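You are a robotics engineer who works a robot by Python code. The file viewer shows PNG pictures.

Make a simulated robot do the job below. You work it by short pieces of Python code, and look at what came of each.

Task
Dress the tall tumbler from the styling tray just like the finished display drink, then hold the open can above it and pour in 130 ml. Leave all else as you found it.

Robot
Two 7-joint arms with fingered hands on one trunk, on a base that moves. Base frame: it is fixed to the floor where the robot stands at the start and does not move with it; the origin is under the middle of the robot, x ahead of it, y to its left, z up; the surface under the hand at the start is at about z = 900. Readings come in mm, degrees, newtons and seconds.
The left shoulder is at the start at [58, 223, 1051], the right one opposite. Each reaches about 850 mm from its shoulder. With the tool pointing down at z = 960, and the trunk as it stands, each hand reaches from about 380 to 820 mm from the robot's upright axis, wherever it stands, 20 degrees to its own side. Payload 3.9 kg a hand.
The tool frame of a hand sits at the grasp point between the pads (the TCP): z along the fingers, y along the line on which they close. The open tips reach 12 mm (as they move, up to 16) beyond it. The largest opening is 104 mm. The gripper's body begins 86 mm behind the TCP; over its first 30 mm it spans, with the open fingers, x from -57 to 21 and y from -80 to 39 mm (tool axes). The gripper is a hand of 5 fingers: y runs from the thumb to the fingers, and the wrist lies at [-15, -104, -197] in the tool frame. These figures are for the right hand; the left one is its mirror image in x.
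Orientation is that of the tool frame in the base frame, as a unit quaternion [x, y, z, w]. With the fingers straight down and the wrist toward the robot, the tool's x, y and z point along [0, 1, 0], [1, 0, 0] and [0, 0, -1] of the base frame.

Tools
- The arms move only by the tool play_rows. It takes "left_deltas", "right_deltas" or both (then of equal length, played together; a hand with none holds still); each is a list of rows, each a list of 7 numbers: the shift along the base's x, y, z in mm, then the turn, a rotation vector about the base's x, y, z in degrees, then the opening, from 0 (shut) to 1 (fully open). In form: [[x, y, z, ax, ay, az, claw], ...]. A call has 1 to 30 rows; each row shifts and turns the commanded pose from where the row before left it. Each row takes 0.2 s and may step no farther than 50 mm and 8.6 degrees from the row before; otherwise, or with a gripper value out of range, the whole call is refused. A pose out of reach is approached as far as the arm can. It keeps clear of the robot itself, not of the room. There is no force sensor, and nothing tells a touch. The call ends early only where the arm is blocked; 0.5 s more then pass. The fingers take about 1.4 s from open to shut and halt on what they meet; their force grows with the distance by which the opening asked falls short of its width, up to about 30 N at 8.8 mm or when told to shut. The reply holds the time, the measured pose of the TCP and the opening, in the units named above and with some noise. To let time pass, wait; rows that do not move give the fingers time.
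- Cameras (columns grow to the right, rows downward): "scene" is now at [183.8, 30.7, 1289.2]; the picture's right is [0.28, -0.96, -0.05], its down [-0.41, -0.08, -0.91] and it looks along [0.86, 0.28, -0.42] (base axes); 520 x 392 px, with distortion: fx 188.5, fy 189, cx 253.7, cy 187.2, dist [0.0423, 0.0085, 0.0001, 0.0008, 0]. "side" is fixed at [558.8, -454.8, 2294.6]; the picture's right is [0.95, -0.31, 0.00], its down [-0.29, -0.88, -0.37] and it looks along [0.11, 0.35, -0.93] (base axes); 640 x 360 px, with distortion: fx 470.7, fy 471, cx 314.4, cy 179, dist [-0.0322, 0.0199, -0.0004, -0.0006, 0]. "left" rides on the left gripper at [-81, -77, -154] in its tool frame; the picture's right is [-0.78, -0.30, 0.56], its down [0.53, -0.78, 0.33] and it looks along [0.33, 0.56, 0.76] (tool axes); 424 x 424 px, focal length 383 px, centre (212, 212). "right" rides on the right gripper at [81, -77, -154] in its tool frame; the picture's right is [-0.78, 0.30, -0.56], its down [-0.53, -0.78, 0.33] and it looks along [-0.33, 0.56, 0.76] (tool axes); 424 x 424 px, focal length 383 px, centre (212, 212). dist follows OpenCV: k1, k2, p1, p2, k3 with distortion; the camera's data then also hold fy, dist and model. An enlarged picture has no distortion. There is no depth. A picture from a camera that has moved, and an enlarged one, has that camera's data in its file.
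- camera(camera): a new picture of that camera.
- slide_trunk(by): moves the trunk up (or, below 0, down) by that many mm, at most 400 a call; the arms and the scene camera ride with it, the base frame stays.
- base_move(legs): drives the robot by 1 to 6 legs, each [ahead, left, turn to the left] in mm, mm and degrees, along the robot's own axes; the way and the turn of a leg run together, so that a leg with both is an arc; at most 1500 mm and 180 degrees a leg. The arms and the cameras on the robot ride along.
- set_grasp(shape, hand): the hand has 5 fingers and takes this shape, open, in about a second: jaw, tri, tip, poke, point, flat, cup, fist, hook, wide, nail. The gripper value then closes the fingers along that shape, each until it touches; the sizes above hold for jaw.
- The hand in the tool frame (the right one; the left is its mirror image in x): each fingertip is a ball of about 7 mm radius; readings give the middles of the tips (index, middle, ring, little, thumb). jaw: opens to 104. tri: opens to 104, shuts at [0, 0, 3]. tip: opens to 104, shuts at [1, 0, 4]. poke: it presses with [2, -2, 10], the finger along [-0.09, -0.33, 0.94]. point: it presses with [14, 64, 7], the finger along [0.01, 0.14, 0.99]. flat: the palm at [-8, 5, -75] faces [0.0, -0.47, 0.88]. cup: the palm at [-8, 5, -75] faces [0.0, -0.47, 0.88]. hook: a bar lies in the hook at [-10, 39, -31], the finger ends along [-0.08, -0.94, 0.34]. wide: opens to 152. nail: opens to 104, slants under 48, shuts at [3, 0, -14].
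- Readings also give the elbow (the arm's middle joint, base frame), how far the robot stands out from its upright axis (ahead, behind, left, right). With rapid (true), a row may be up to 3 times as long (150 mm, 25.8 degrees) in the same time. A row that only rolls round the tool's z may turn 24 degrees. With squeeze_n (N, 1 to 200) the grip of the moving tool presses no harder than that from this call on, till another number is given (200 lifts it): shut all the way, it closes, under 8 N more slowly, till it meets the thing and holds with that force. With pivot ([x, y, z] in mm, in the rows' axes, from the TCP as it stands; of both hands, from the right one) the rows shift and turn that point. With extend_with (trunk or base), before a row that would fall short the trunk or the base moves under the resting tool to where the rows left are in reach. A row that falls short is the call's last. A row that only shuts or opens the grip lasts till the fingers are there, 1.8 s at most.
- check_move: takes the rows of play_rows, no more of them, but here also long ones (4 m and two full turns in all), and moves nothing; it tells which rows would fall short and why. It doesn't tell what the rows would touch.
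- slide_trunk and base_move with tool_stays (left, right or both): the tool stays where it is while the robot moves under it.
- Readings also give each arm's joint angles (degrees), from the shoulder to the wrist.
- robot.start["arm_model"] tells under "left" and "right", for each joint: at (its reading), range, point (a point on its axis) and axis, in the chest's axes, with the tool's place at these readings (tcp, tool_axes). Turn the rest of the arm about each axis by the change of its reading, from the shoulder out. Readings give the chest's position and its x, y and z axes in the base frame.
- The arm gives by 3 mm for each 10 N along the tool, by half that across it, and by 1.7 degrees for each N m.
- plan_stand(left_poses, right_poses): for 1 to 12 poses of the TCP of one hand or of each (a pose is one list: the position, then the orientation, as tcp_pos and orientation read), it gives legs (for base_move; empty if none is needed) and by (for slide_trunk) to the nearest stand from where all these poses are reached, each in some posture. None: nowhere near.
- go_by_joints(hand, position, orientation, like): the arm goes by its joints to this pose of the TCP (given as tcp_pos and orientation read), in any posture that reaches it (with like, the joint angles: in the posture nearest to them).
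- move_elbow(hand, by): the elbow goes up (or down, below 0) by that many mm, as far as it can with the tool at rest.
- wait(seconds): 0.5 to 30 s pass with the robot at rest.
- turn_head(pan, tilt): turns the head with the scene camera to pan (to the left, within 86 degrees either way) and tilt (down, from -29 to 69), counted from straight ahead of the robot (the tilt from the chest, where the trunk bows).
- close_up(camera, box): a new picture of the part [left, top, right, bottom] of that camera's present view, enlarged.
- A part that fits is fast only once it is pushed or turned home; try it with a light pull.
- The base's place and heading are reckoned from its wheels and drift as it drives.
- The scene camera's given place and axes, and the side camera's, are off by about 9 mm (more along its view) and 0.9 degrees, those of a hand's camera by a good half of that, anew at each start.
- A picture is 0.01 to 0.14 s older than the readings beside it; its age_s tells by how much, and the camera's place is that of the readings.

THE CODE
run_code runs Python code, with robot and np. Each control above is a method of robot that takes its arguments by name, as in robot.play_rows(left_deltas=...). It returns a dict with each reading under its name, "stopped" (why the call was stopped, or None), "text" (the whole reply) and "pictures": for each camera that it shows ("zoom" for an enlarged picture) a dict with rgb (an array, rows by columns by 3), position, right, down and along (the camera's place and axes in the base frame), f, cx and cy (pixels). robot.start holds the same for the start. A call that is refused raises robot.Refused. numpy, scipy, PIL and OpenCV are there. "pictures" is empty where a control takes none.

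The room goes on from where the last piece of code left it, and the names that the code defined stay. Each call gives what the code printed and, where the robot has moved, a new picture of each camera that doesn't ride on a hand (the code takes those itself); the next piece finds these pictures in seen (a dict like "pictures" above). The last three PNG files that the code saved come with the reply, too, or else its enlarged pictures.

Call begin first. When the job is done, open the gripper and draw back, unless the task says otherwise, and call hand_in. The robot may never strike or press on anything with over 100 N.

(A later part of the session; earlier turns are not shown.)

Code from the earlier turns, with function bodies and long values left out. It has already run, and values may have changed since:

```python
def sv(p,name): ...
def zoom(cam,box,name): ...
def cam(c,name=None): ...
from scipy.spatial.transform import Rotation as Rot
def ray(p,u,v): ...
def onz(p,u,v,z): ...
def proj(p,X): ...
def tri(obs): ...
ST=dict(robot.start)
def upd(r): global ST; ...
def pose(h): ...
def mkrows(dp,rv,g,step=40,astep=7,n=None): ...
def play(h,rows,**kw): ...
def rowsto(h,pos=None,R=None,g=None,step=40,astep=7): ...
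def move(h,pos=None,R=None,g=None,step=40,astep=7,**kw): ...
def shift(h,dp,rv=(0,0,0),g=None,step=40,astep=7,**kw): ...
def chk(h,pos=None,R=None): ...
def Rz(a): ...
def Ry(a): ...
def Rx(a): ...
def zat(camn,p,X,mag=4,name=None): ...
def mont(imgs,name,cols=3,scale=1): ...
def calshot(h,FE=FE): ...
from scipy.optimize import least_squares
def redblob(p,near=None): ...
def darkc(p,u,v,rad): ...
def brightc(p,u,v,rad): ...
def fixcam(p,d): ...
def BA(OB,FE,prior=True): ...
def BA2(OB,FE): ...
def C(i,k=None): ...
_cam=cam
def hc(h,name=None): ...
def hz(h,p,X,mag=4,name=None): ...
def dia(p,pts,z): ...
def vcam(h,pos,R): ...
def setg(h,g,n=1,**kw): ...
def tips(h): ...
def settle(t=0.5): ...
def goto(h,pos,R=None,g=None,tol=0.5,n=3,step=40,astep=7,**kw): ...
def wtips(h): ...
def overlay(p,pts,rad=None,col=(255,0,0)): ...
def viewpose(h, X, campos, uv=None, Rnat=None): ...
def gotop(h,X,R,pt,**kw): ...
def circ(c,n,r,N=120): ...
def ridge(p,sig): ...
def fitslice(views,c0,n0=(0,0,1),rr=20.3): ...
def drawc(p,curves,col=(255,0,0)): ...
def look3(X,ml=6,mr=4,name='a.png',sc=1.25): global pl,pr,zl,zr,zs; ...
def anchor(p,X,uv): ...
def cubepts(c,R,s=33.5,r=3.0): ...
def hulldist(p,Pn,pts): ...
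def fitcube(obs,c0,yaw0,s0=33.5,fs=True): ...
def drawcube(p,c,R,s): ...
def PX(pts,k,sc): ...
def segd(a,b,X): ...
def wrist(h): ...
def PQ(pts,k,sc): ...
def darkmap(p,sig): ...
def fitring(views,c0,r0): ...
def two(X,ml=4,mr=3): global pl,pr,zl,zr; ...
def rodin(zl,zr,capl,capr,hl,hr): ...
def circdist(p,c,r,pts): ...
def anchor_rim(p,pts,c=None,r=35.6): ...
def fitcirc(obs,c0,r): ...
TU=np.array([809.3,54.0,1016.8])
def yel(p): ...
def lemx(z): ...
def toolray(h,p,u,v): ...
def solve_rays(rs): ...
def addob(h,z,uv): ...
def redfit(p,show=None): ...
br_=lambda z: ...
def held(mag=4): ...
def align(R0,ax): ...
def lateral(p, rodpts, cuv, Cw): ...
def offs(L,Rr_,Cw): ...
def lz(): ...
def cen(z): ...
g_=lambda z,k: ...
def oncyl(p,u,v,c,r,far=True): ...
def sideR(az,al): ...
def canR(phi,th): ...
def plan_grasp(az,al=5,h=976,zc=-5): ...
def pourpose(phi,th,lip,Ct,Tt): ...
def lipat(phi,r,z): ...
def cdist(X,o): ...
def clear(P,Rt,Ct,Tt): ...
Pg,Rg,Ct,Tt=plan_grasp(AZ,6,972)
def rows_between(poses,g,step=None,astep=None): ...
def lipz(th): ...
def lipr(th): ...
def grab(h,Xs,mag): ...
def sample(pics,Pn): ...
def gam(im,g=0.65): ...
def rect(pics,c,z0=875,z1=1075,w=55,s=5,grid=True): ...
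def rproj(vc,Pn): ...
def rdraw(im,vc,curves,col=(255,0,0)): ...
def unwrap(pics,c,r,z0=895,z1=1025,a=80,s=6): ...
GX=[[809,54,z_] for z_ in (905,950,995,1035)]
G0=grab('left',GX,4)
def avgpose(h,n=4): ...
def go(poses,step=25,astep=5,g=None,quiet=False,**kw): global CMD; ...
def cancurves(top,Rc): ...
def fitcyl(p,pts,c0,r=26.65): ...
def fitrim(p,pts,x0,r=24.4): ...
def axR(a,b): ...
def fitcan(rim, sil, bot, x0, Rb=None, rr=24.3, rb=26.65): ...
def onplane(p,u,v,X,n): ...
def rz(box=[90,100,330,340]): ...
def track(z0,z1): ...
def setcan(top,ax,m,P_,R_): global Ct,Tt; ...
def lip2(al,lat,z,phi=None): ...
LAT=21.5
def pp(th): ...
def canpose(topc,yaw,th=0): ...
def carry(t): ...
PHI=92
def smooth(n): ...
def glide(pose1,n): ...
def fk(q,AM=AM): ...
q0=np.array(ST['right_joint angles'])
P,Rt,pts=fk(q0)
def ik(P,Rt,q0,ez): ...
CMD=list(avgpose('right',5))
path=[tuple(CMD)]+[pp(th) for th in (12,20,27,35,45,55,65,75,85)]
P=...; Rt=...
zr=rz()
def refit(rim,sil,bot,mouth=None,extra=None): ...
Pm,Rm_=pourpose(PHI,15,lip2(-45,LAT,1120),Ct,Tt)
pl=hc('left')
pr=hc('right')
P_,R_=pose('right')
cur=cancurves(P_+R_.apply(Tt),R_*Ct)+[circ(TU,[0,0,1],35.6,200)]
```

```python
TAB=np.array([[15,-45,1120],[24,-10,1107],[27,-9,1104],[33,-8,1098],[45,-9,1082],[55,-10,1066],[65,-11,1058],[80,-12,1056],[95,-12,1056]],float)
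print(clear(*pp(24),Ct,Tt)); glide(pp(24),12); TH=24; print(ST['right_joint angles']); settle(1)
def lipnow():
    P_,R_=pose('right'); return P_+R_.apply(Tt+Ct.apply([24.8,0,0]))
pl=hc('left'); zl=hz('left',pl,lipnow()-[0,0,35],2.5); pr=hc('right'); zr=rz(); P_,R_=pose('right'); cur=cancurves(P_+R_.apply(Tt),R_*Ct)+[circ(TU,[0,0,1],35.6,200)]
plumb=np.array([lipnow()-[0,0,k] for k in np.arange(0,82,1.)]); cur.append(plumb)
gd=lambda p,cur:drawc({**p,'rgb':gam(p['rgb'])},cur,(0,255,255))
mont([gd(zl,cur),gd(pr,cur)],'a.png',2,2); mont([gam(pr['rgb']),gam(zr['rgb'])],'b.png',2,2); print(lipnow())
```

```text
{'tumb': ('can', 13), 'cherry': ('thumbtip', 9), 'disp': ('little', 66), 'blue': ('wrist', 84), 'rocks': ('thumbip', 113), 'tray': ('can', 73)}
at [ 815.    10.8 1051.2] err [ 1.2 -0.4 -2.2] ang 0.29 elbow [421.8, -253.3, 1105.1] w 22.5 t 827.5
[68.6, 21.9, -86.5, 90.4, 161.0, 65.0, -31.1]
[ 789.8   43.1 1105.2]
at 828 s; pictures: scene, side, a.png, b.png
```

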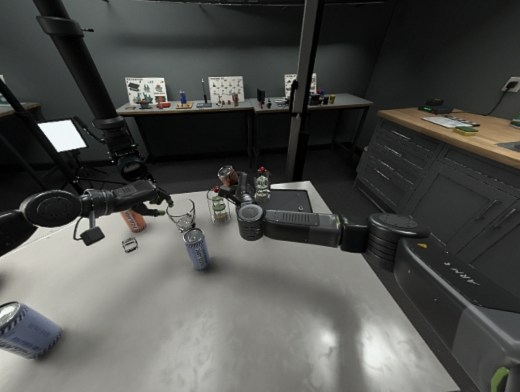

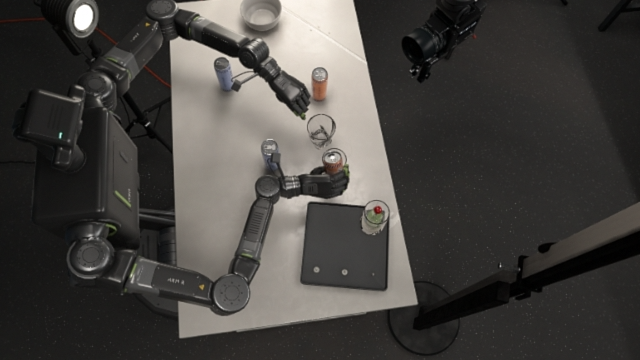

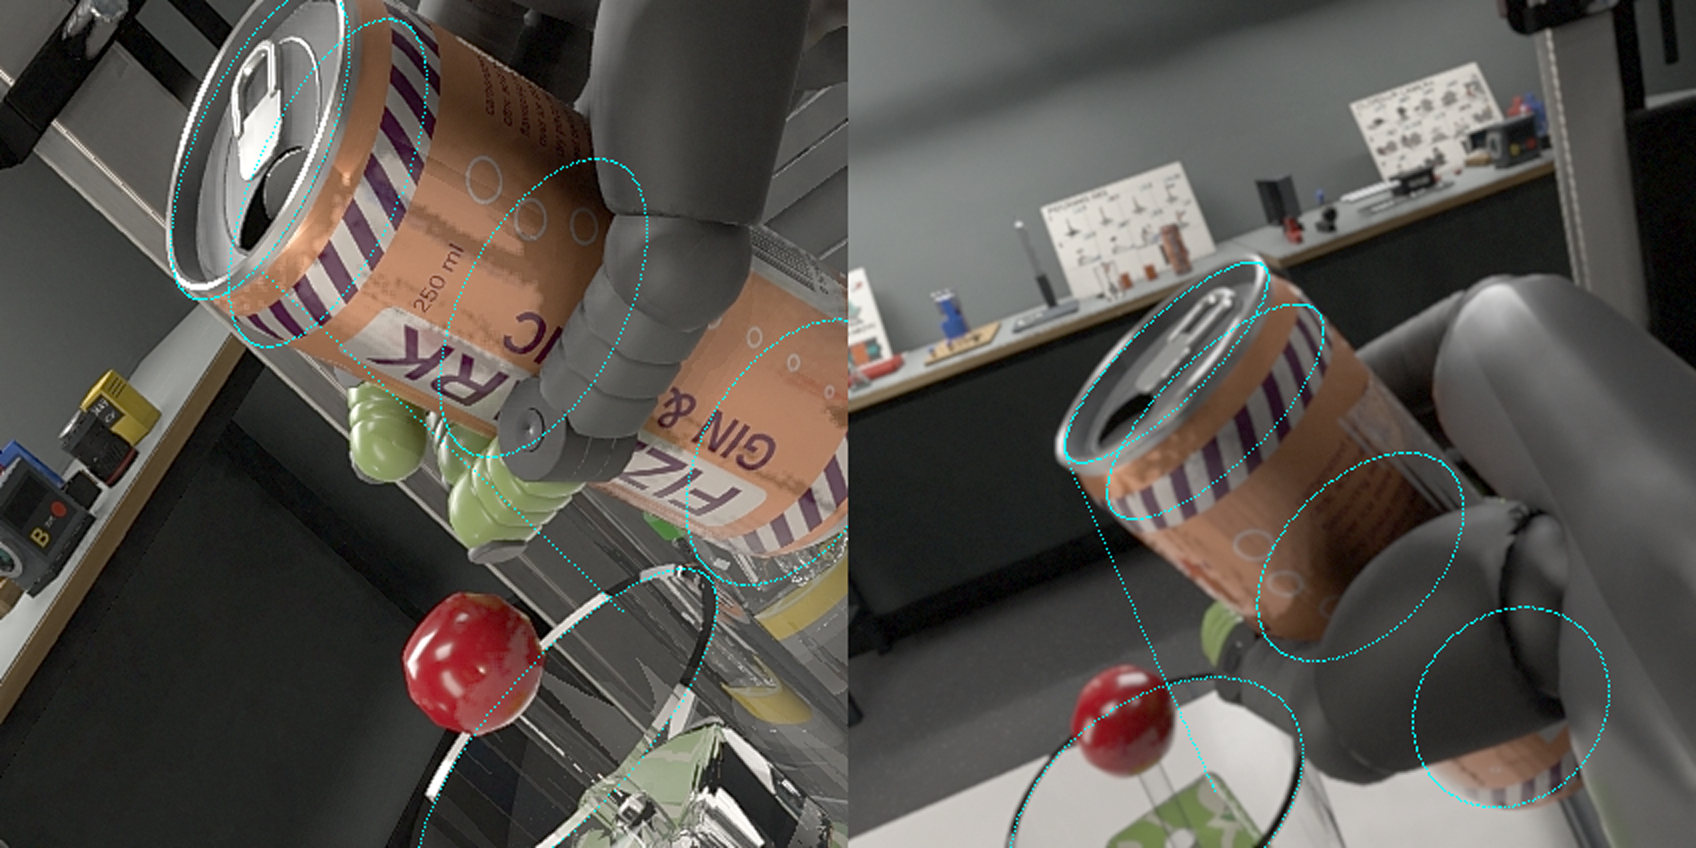

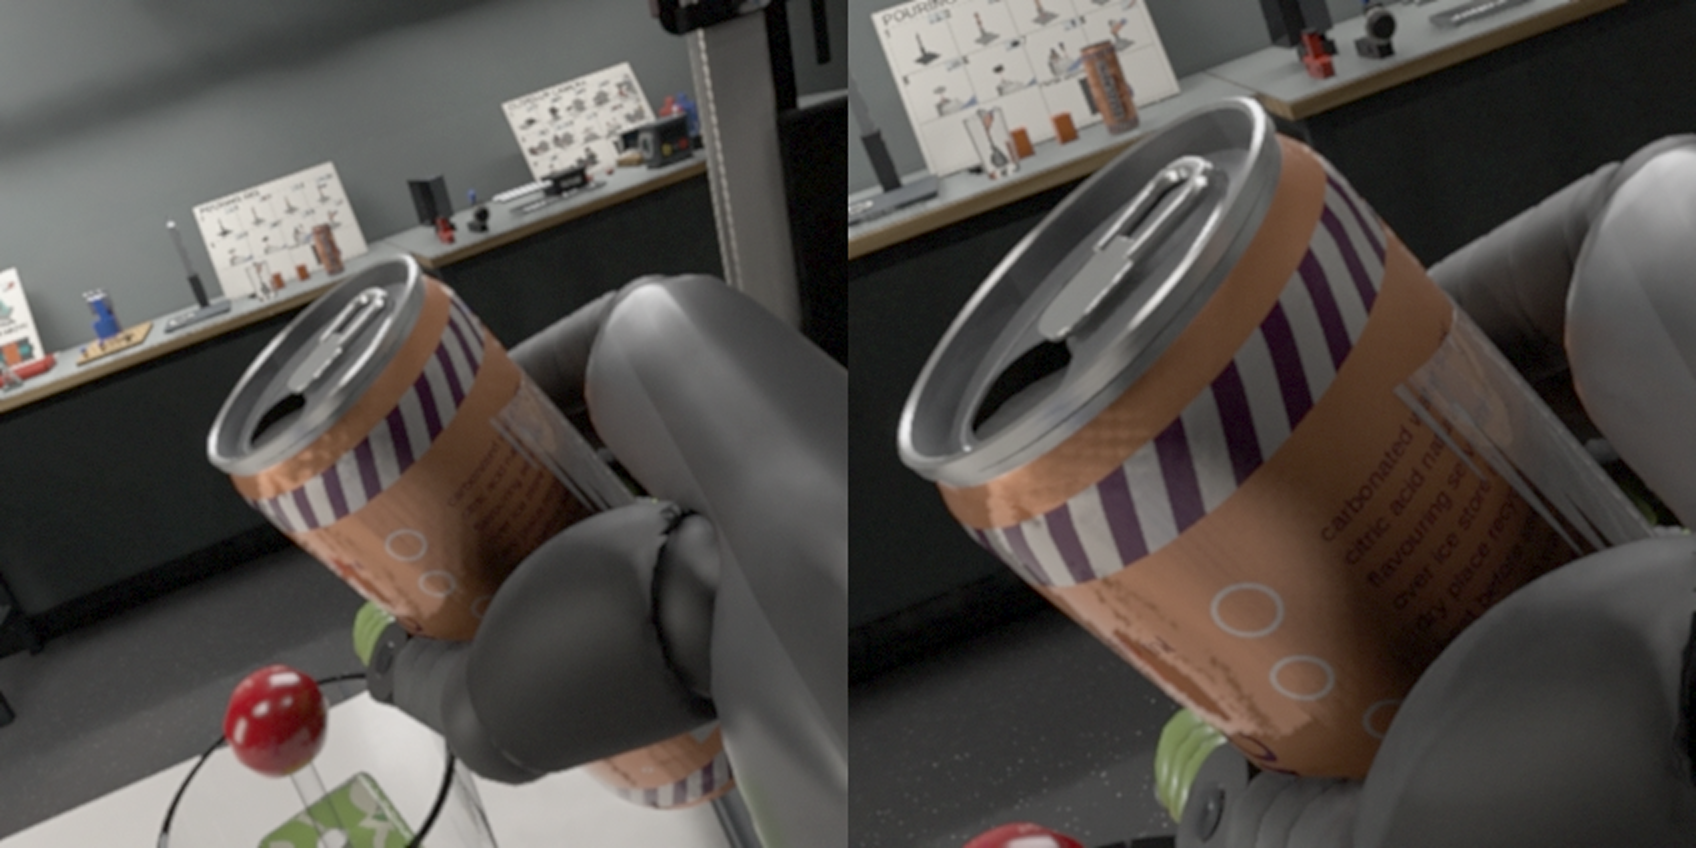

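```python
TAB=np.array([[15,-45,1120],[24,-10,1107],[27,-7,1105],[33,-5,1099],[45,-6,1084],[55,-8,1068],[65,-9,1059],[80,-10,1057],[95,-10,1057]],float); LAT=21.0
for th in (27,30,33,39,45,55,65): print(th,clear(*pp(th),Ct,Tt))
def tilt(th,rate=1.0,quiet=True):
    global TH
    n=max(1,int(np.ceil(abs(th-TH)/rate))); r=go([pp(t) for t in np.linspace(TH,th,n+1)[1:]],step=45,astep=8.4,quiet=quiet); TH=th; return r
def peek(mag=3.0):
    p=hc('left'); return hz('left',p,lipnow()-[0,0,38],mag)
ims=[]
for th in (27,30,33):
    tilt(th); settle(0.8); ims.append(gam(peek()['rgb']))
mont(ims,'a.png',3,1.3); pr=hc('right'); mont([gam(pr['rgb'])],'b.png',1,2); print(ST['right_joint angles'],ST['t'])
```

```text
27 {'tumb': ('can', 14), 'cherry': ('thumbtip', 9), 'disp': ('little', 66), 'blue': ('wrist', 83), 'rocks': ('thumbip', 112), 'tray': ('can', 74)}
30 {'tumb': ('thumbip', 13), 'cherry': ('thumbtip', 11), 'disp': ('little', 64), 'blue': ('wrist', 83), 'rocks': ('thumbip', 113), 'tray': ('can', 74)}
33 {'tumb': ('thumbip', 12), 'cherry': ('thumbtip', 13), 'disp': ('little', 62), 'blue': ('wrist', 83), 'rocks': ('thumbip', 114), 'tray': ('can', 75)}
39 {'tumb': ('thumbip', 8), 'cherry': ('thumbtip', 19), 'disp': ('can', 56), 'blue': ('cam', 82), 'rocks': ('thumbip', 119), 'tray': ('can', 75)}
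45 {'tumb': ('thumbip', 7), 'cherry': ('can', 24), 'disp': ('can', 50), 'blue': ('cam', 72), 'rocks': ('thumbip', 123), 'tray': ('can', 77)}
55 {'tumb': ('thumbip', 10), 'cherry': ('can', 17), 'disp': ('can', 41), 'blue': ('cam', 53), 'rocks': ('can', 120), 'tray': ('can', 79)}
65 {'tumb': ('thumbip', 17), 'cherry': ('can', 12), 'disp': ('can', 36), 'blue': ('cam', 39), 'rocks': ('can', 115), 'tray': ('can', 90)}
[70.1, 21.9, -89.1, 90.3, 159.8, 66.2, -37.3] 834.3
at 834 s; pictures: scene, side, a.png, b.png
```

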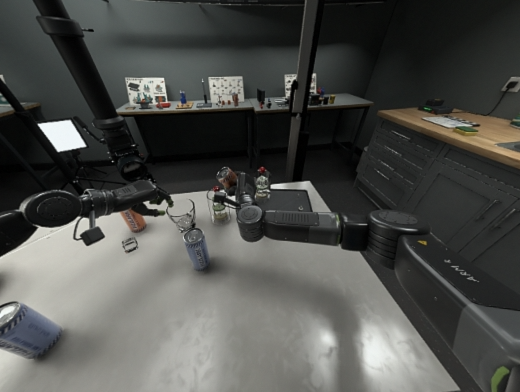

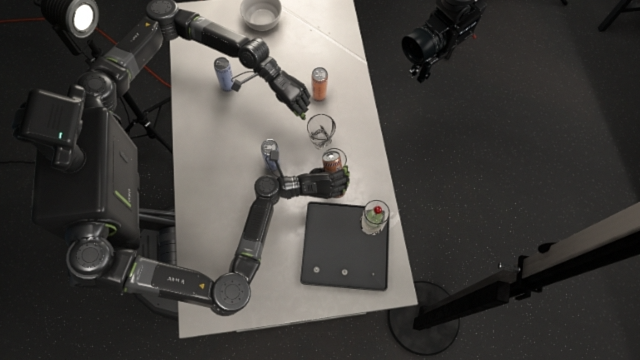

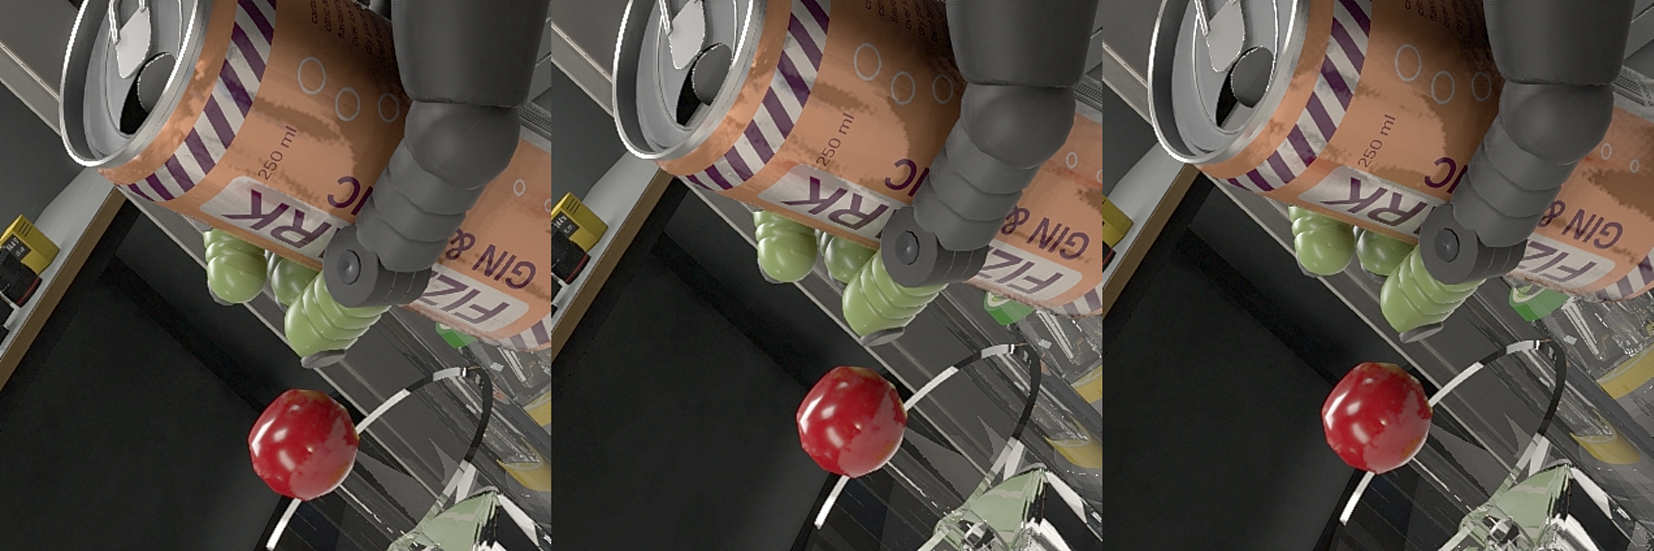

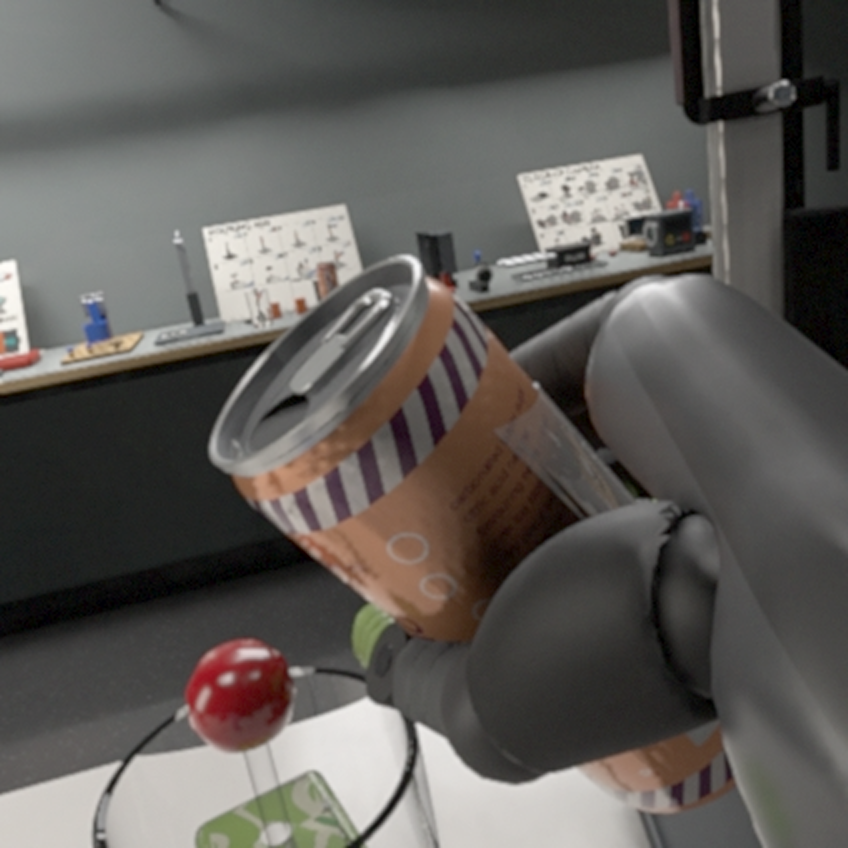

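```python
ims=[]
for th in (36,39):
    tilt(th); ims.append(gam(peek()['rgb'])); settle(0.8); ims.append(gam(peek()['rgb']))
pr=hc('right'); pl=hc('left'); zl=hz('left',pl,[809,54,930],3.5)
mont(ims+[gam(pr['rgb']),gam(zl['rgb'])],'a.png',3,1.3); print(ST['right_joint angles'],ST['t'])
```

```text
[71.3, 22.4, -90.7, 90.4, 159.7, 66.5, -41.7] 837.9
at 838 s; pictures: scene, side, a.png
```

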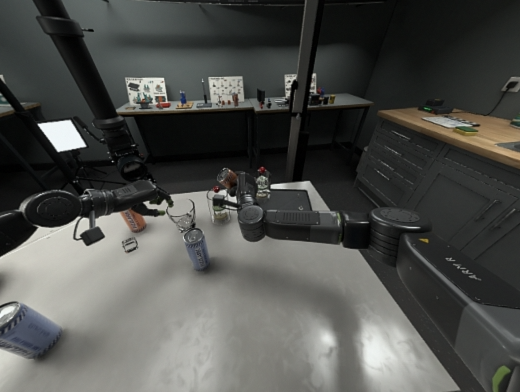

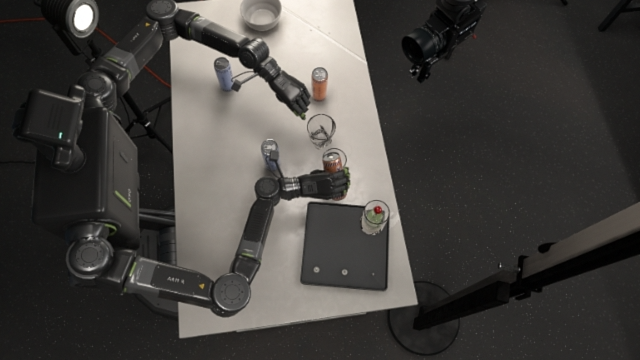

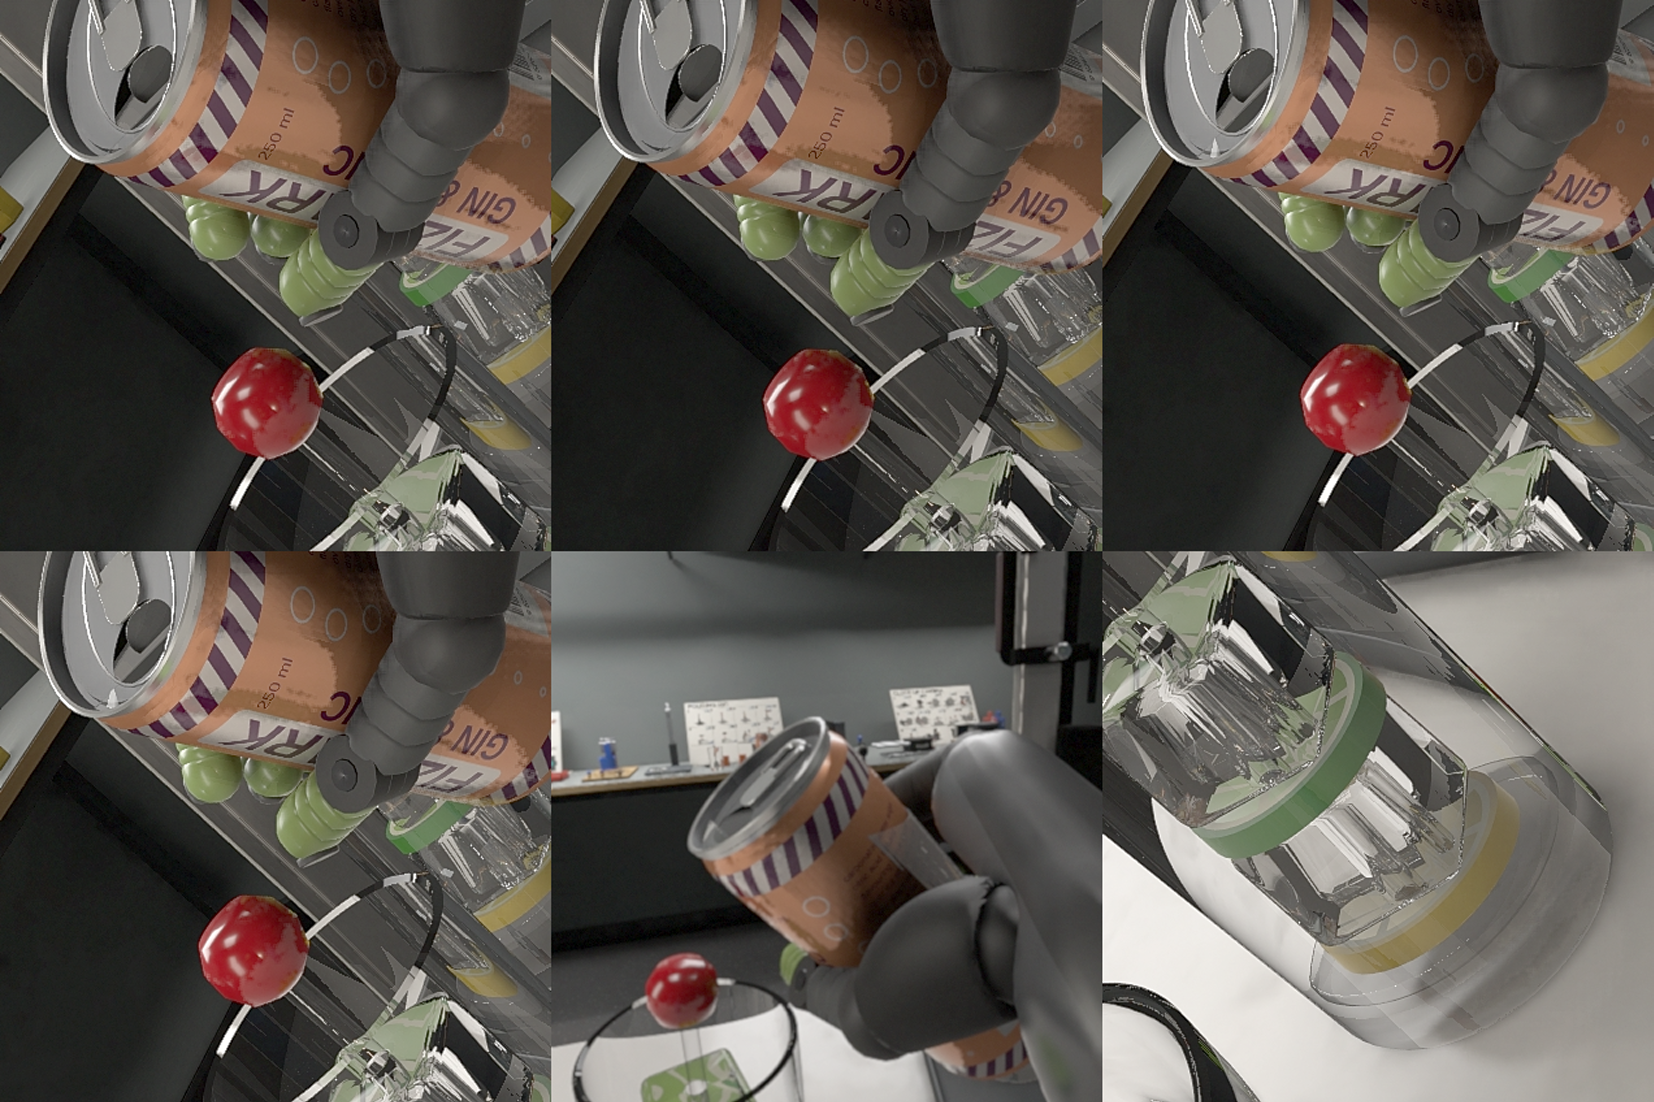

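```python
ims=[]
for th in (42,45):
    tilt(th); ims.append(gam(peek()['rgb'])); settle(0.6); ims.append(gam(peek()['rgb']))
pr=hc('right'); pl=hc('left'); zl=hz('left',pl,[809,54,930],3.5)
mont(ims+[gam(pr['rgb']),gam(zl['rgb'])],'a.png',3,1.3); print(ST['right_joint angles'],ST['t'])
```

```text
[73.1, 22.7, -93.5, 90.6, 159.3, 67.2, -45.0] 840.9
at 841 s; pictures: scene, side, a.png
```

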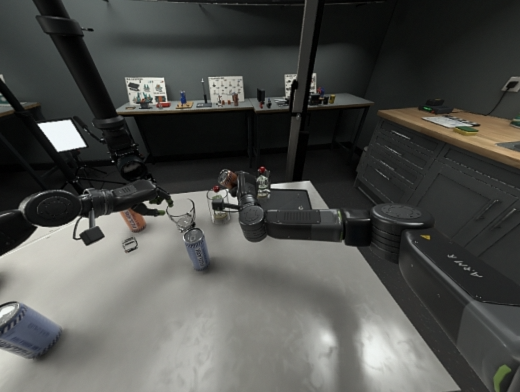

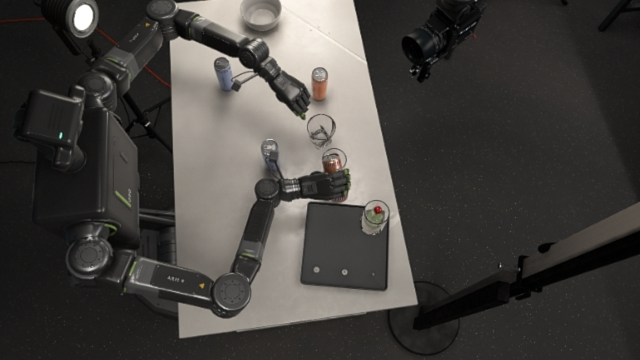

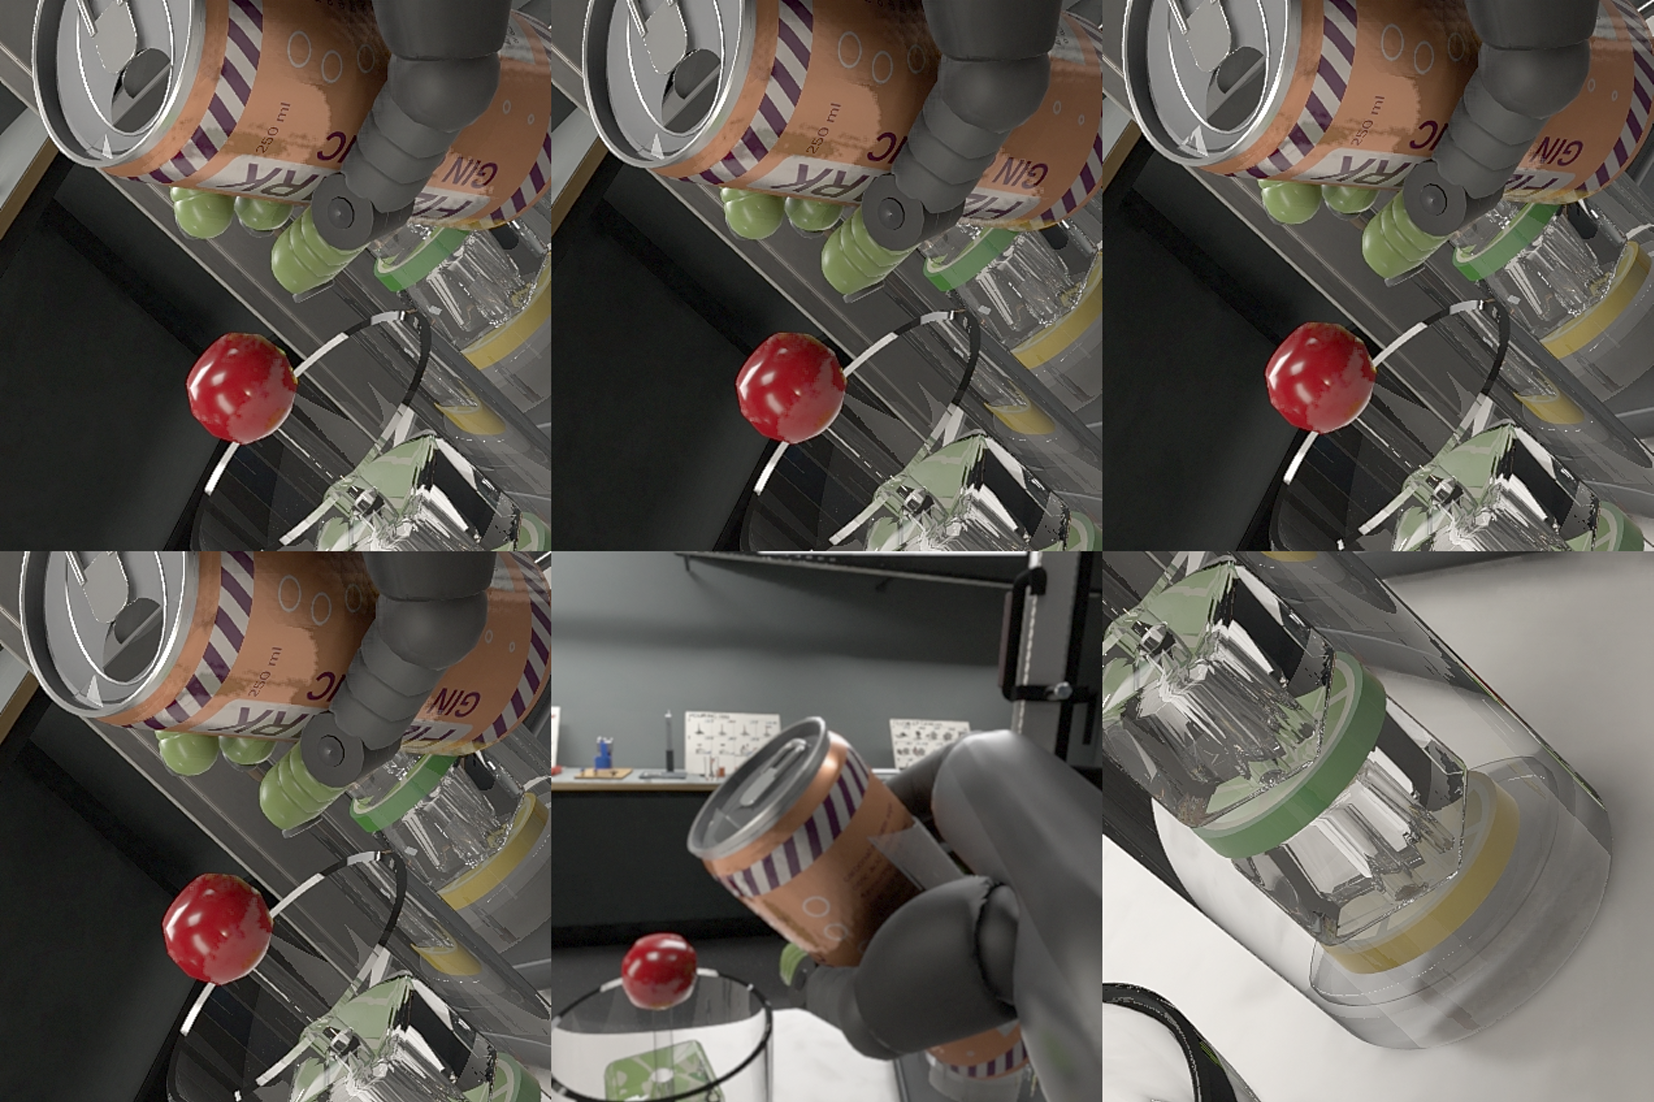

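```python
ims=[]
for th in (48,51):
    tilt(th); ims.append(gam(peek()['rgb'])); settle(0.6); ims.append(gam(peek()['rgb']))
pr=hc('right'); pl=hc('left'); zl=hz('left',pl,[809,54,930],3.5)
mont(ims+[gam(pr['rgb']),gam(zl['rgb'])],'a.png',3,1.3); print(ST['right_joint angles'],ST['t'])
```

```text
[73.9, 22.9, -95.3, 90.5, 158.7, 67.6, -49.0] 844.9
at 846 s; pictures: scene, side, a.png
```

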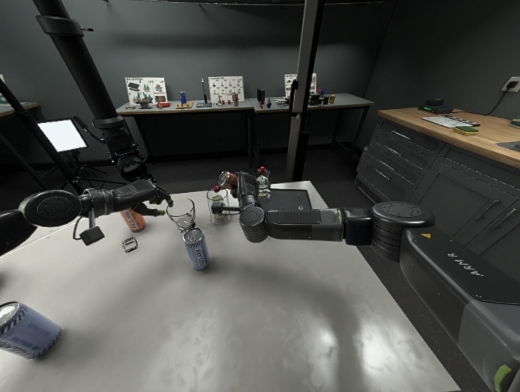

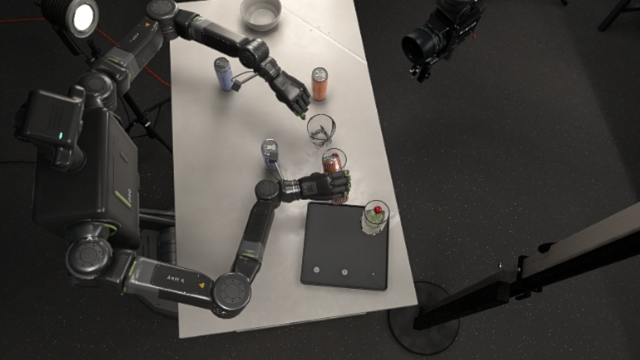

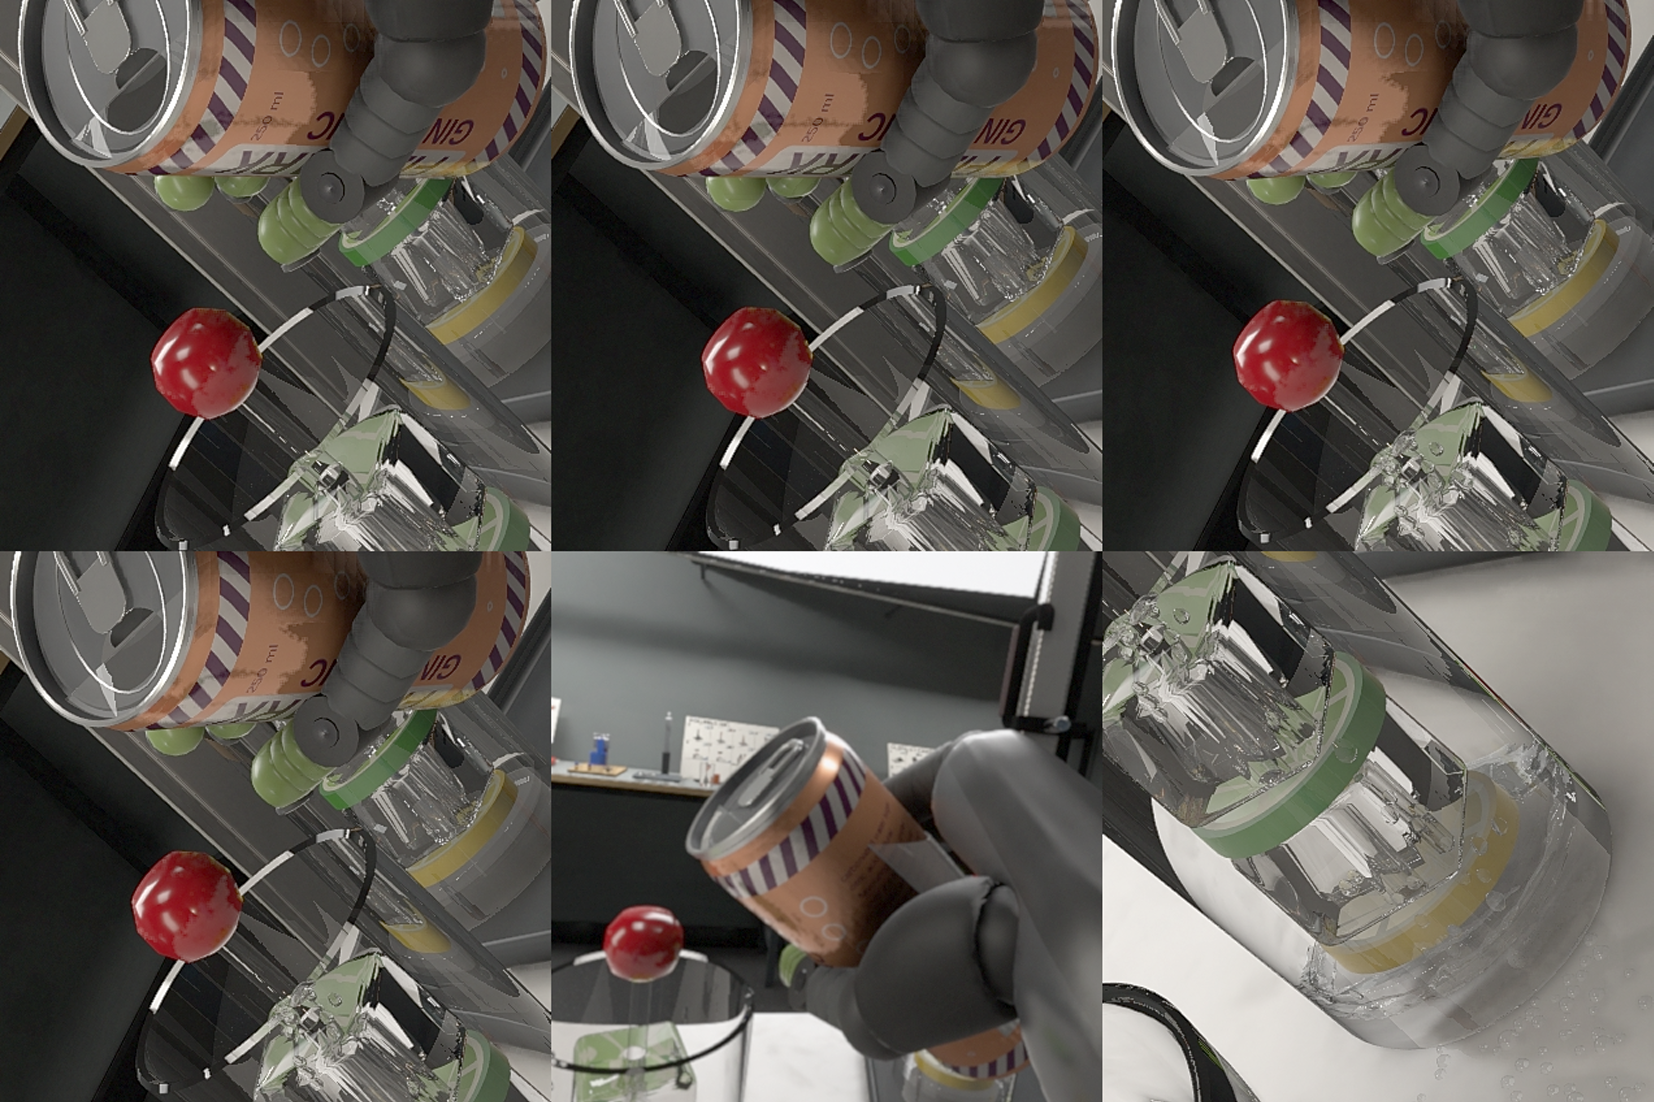

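```python
pl=hc('left'); z1=hz('left',pl,[775,65,900],4); z2=hz('left',pl,[800,60,1000],5); z3=hz('left',pl,lipnow(),5)
mont([gam(pl['rgb']),gam(z1['rgb'],1.0),gam(z2['rgb']),gam(z3['rgb'])],'a.png',2,1.8)
pd=_cam('side'); zd=zat('side',pd,[780,70,930],6); ps=_cam('scene'); zs=zat('scene',ps,[770,70,920],5); mont([zd,zs],'b.png',2,1.4); print(ST['t'])
```

```text
844.9
at 846 s; pictures: a.png, b.png
```

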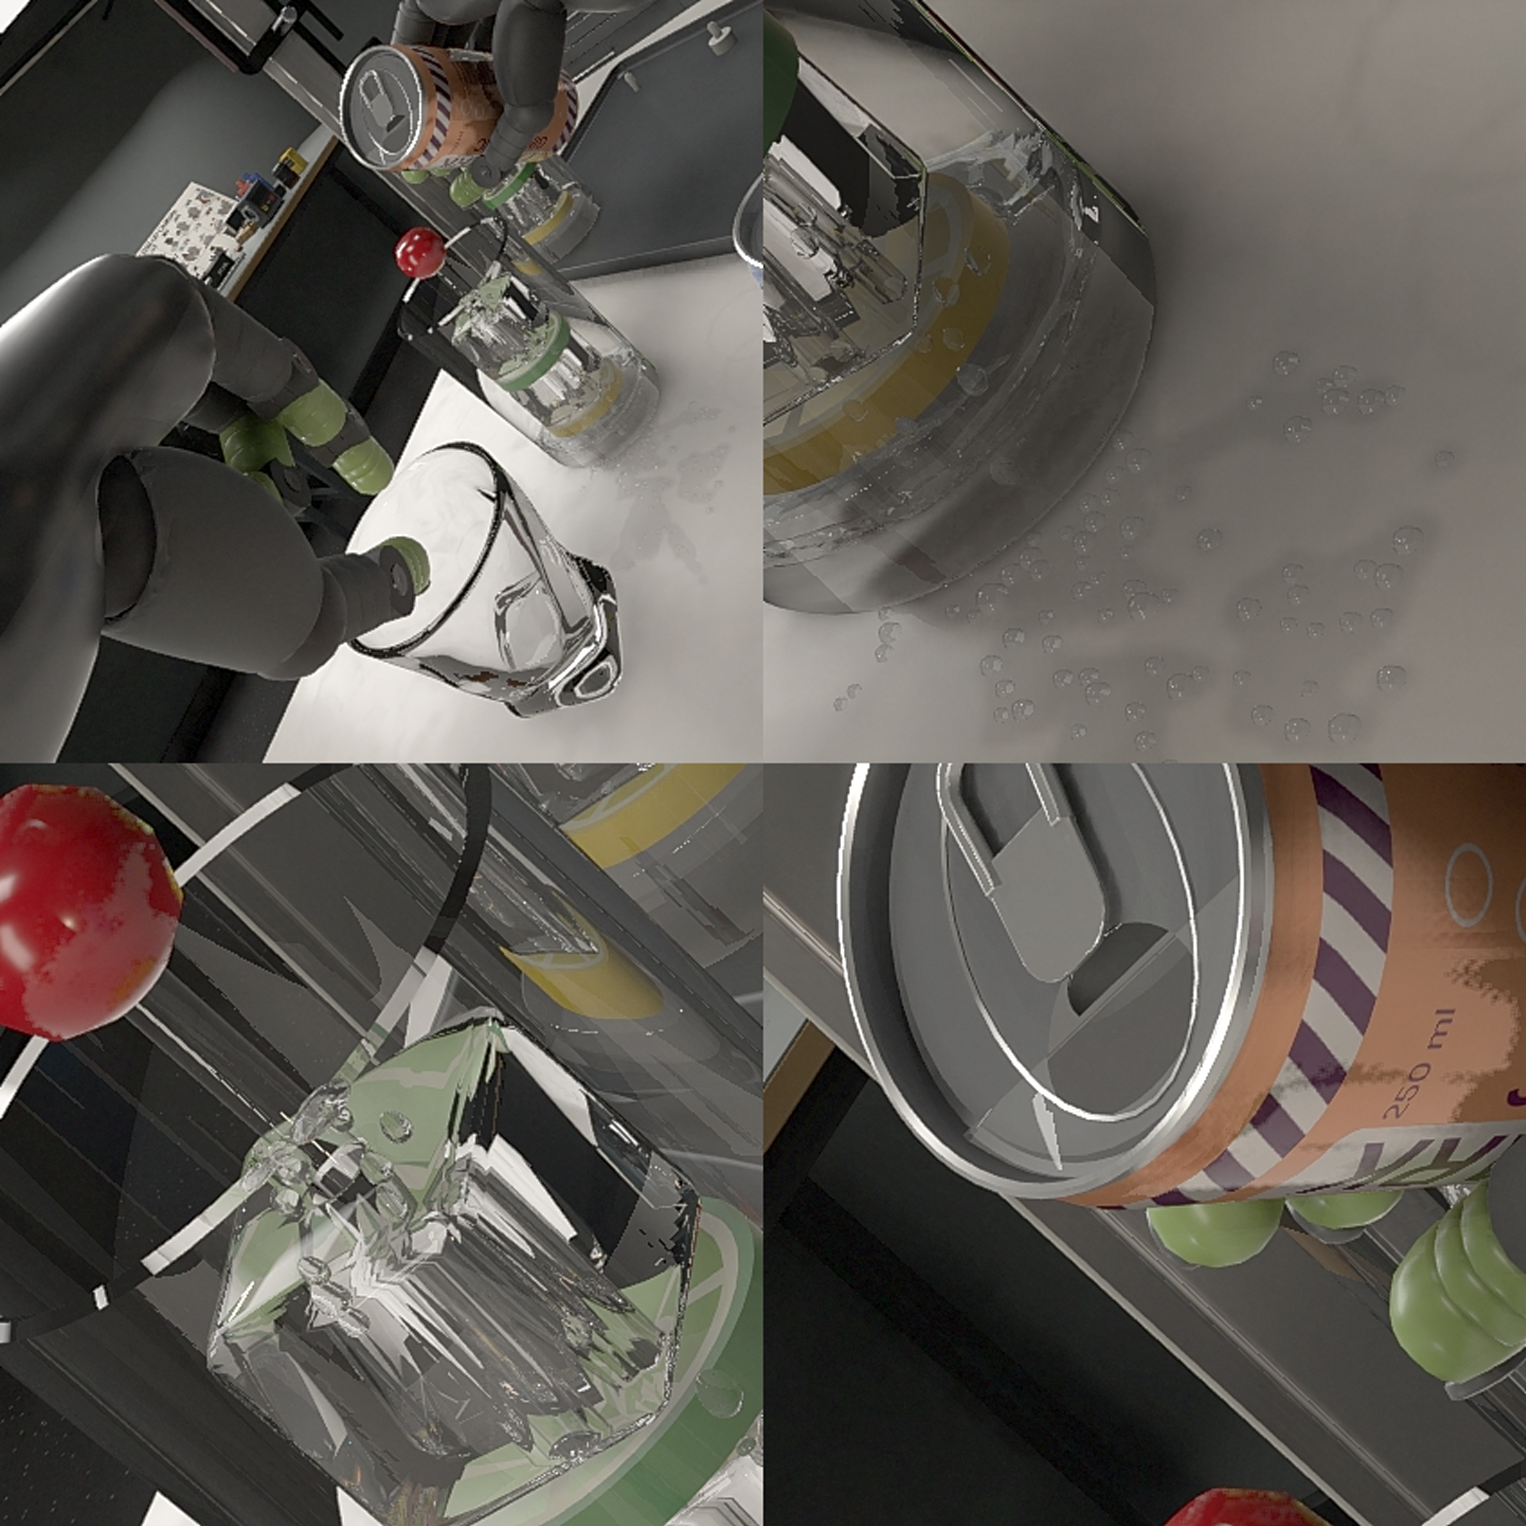

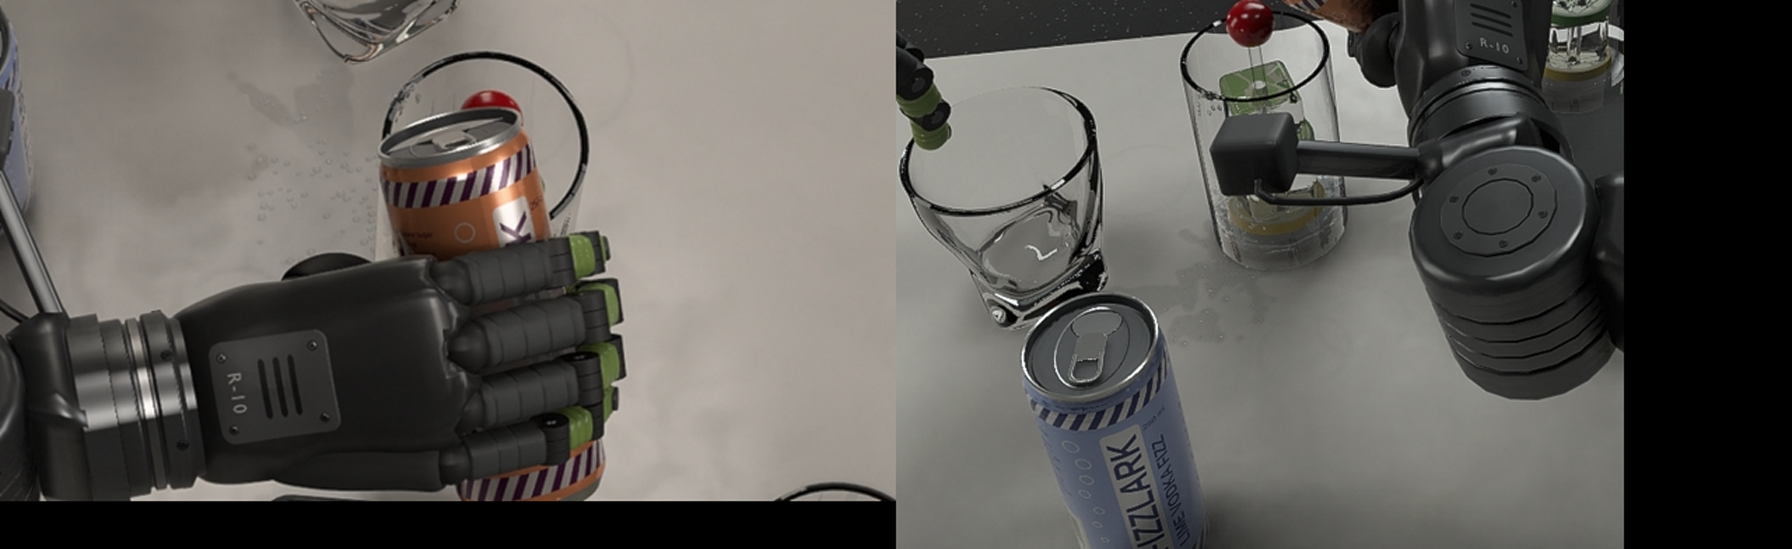

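```python
pl1,z1_,z2_=pl,z1,z2
tilt(45,rate=2.0); settle(0.5)
az=lambda X:round(np.degrees(np.arctan2(X[1]-TU[1],X[0]-TU[0])))
for uv in [(315,1115-763),(270,1170-763)]:
    X=oncyl(z2_,uv[0]/1.8,uv[1]/1.8,TU,35.6,far=False); print('rim drops',X,az(X))
for uv in [(700,455),(650,550),(690,405),(640,490),(697,570)]:
    X=onz(pl1,uv[0]/1.8,uv[1]/1.8,900); print('table',X,az(X),round(np.linalg.norm(X[:2]-TU[:2])))
G1=grab('left',GX,4); im,vc=rect(G1,TU,s=6,w=50,z0=870,z1=1060); im0,_=rect(G0,TU,s=6,w=50,z0=870,z1=1060)
mont([im0,im],'a.png',2,1)
pl=hc('left'); zt=hz('left',pl,[750,100,900],2.6); mont([zt],'b.png',1,2.5)
pr=hc('right'); zq=hz('right',pr,[795,65,1010],2.5); mont([gam(zq['rgb']) if zq else pr],'c.png',1,2)
```

```text
rim drops [ 785.2   80.2 1017.6] 133
rim drops [ 790.    83.9 1017.1] 123
table [750.7  99.  900. ] 142 74
table [771.5 142.8 900. ] 113 97
table [757.2  68.4 900. ] 165 54
table [779.8 110.8 900. ] 117 64
table [749.4 154.7 900. ] 121 117
at 848 s; pictures: scene, side, a.png, b.png, c.png
```

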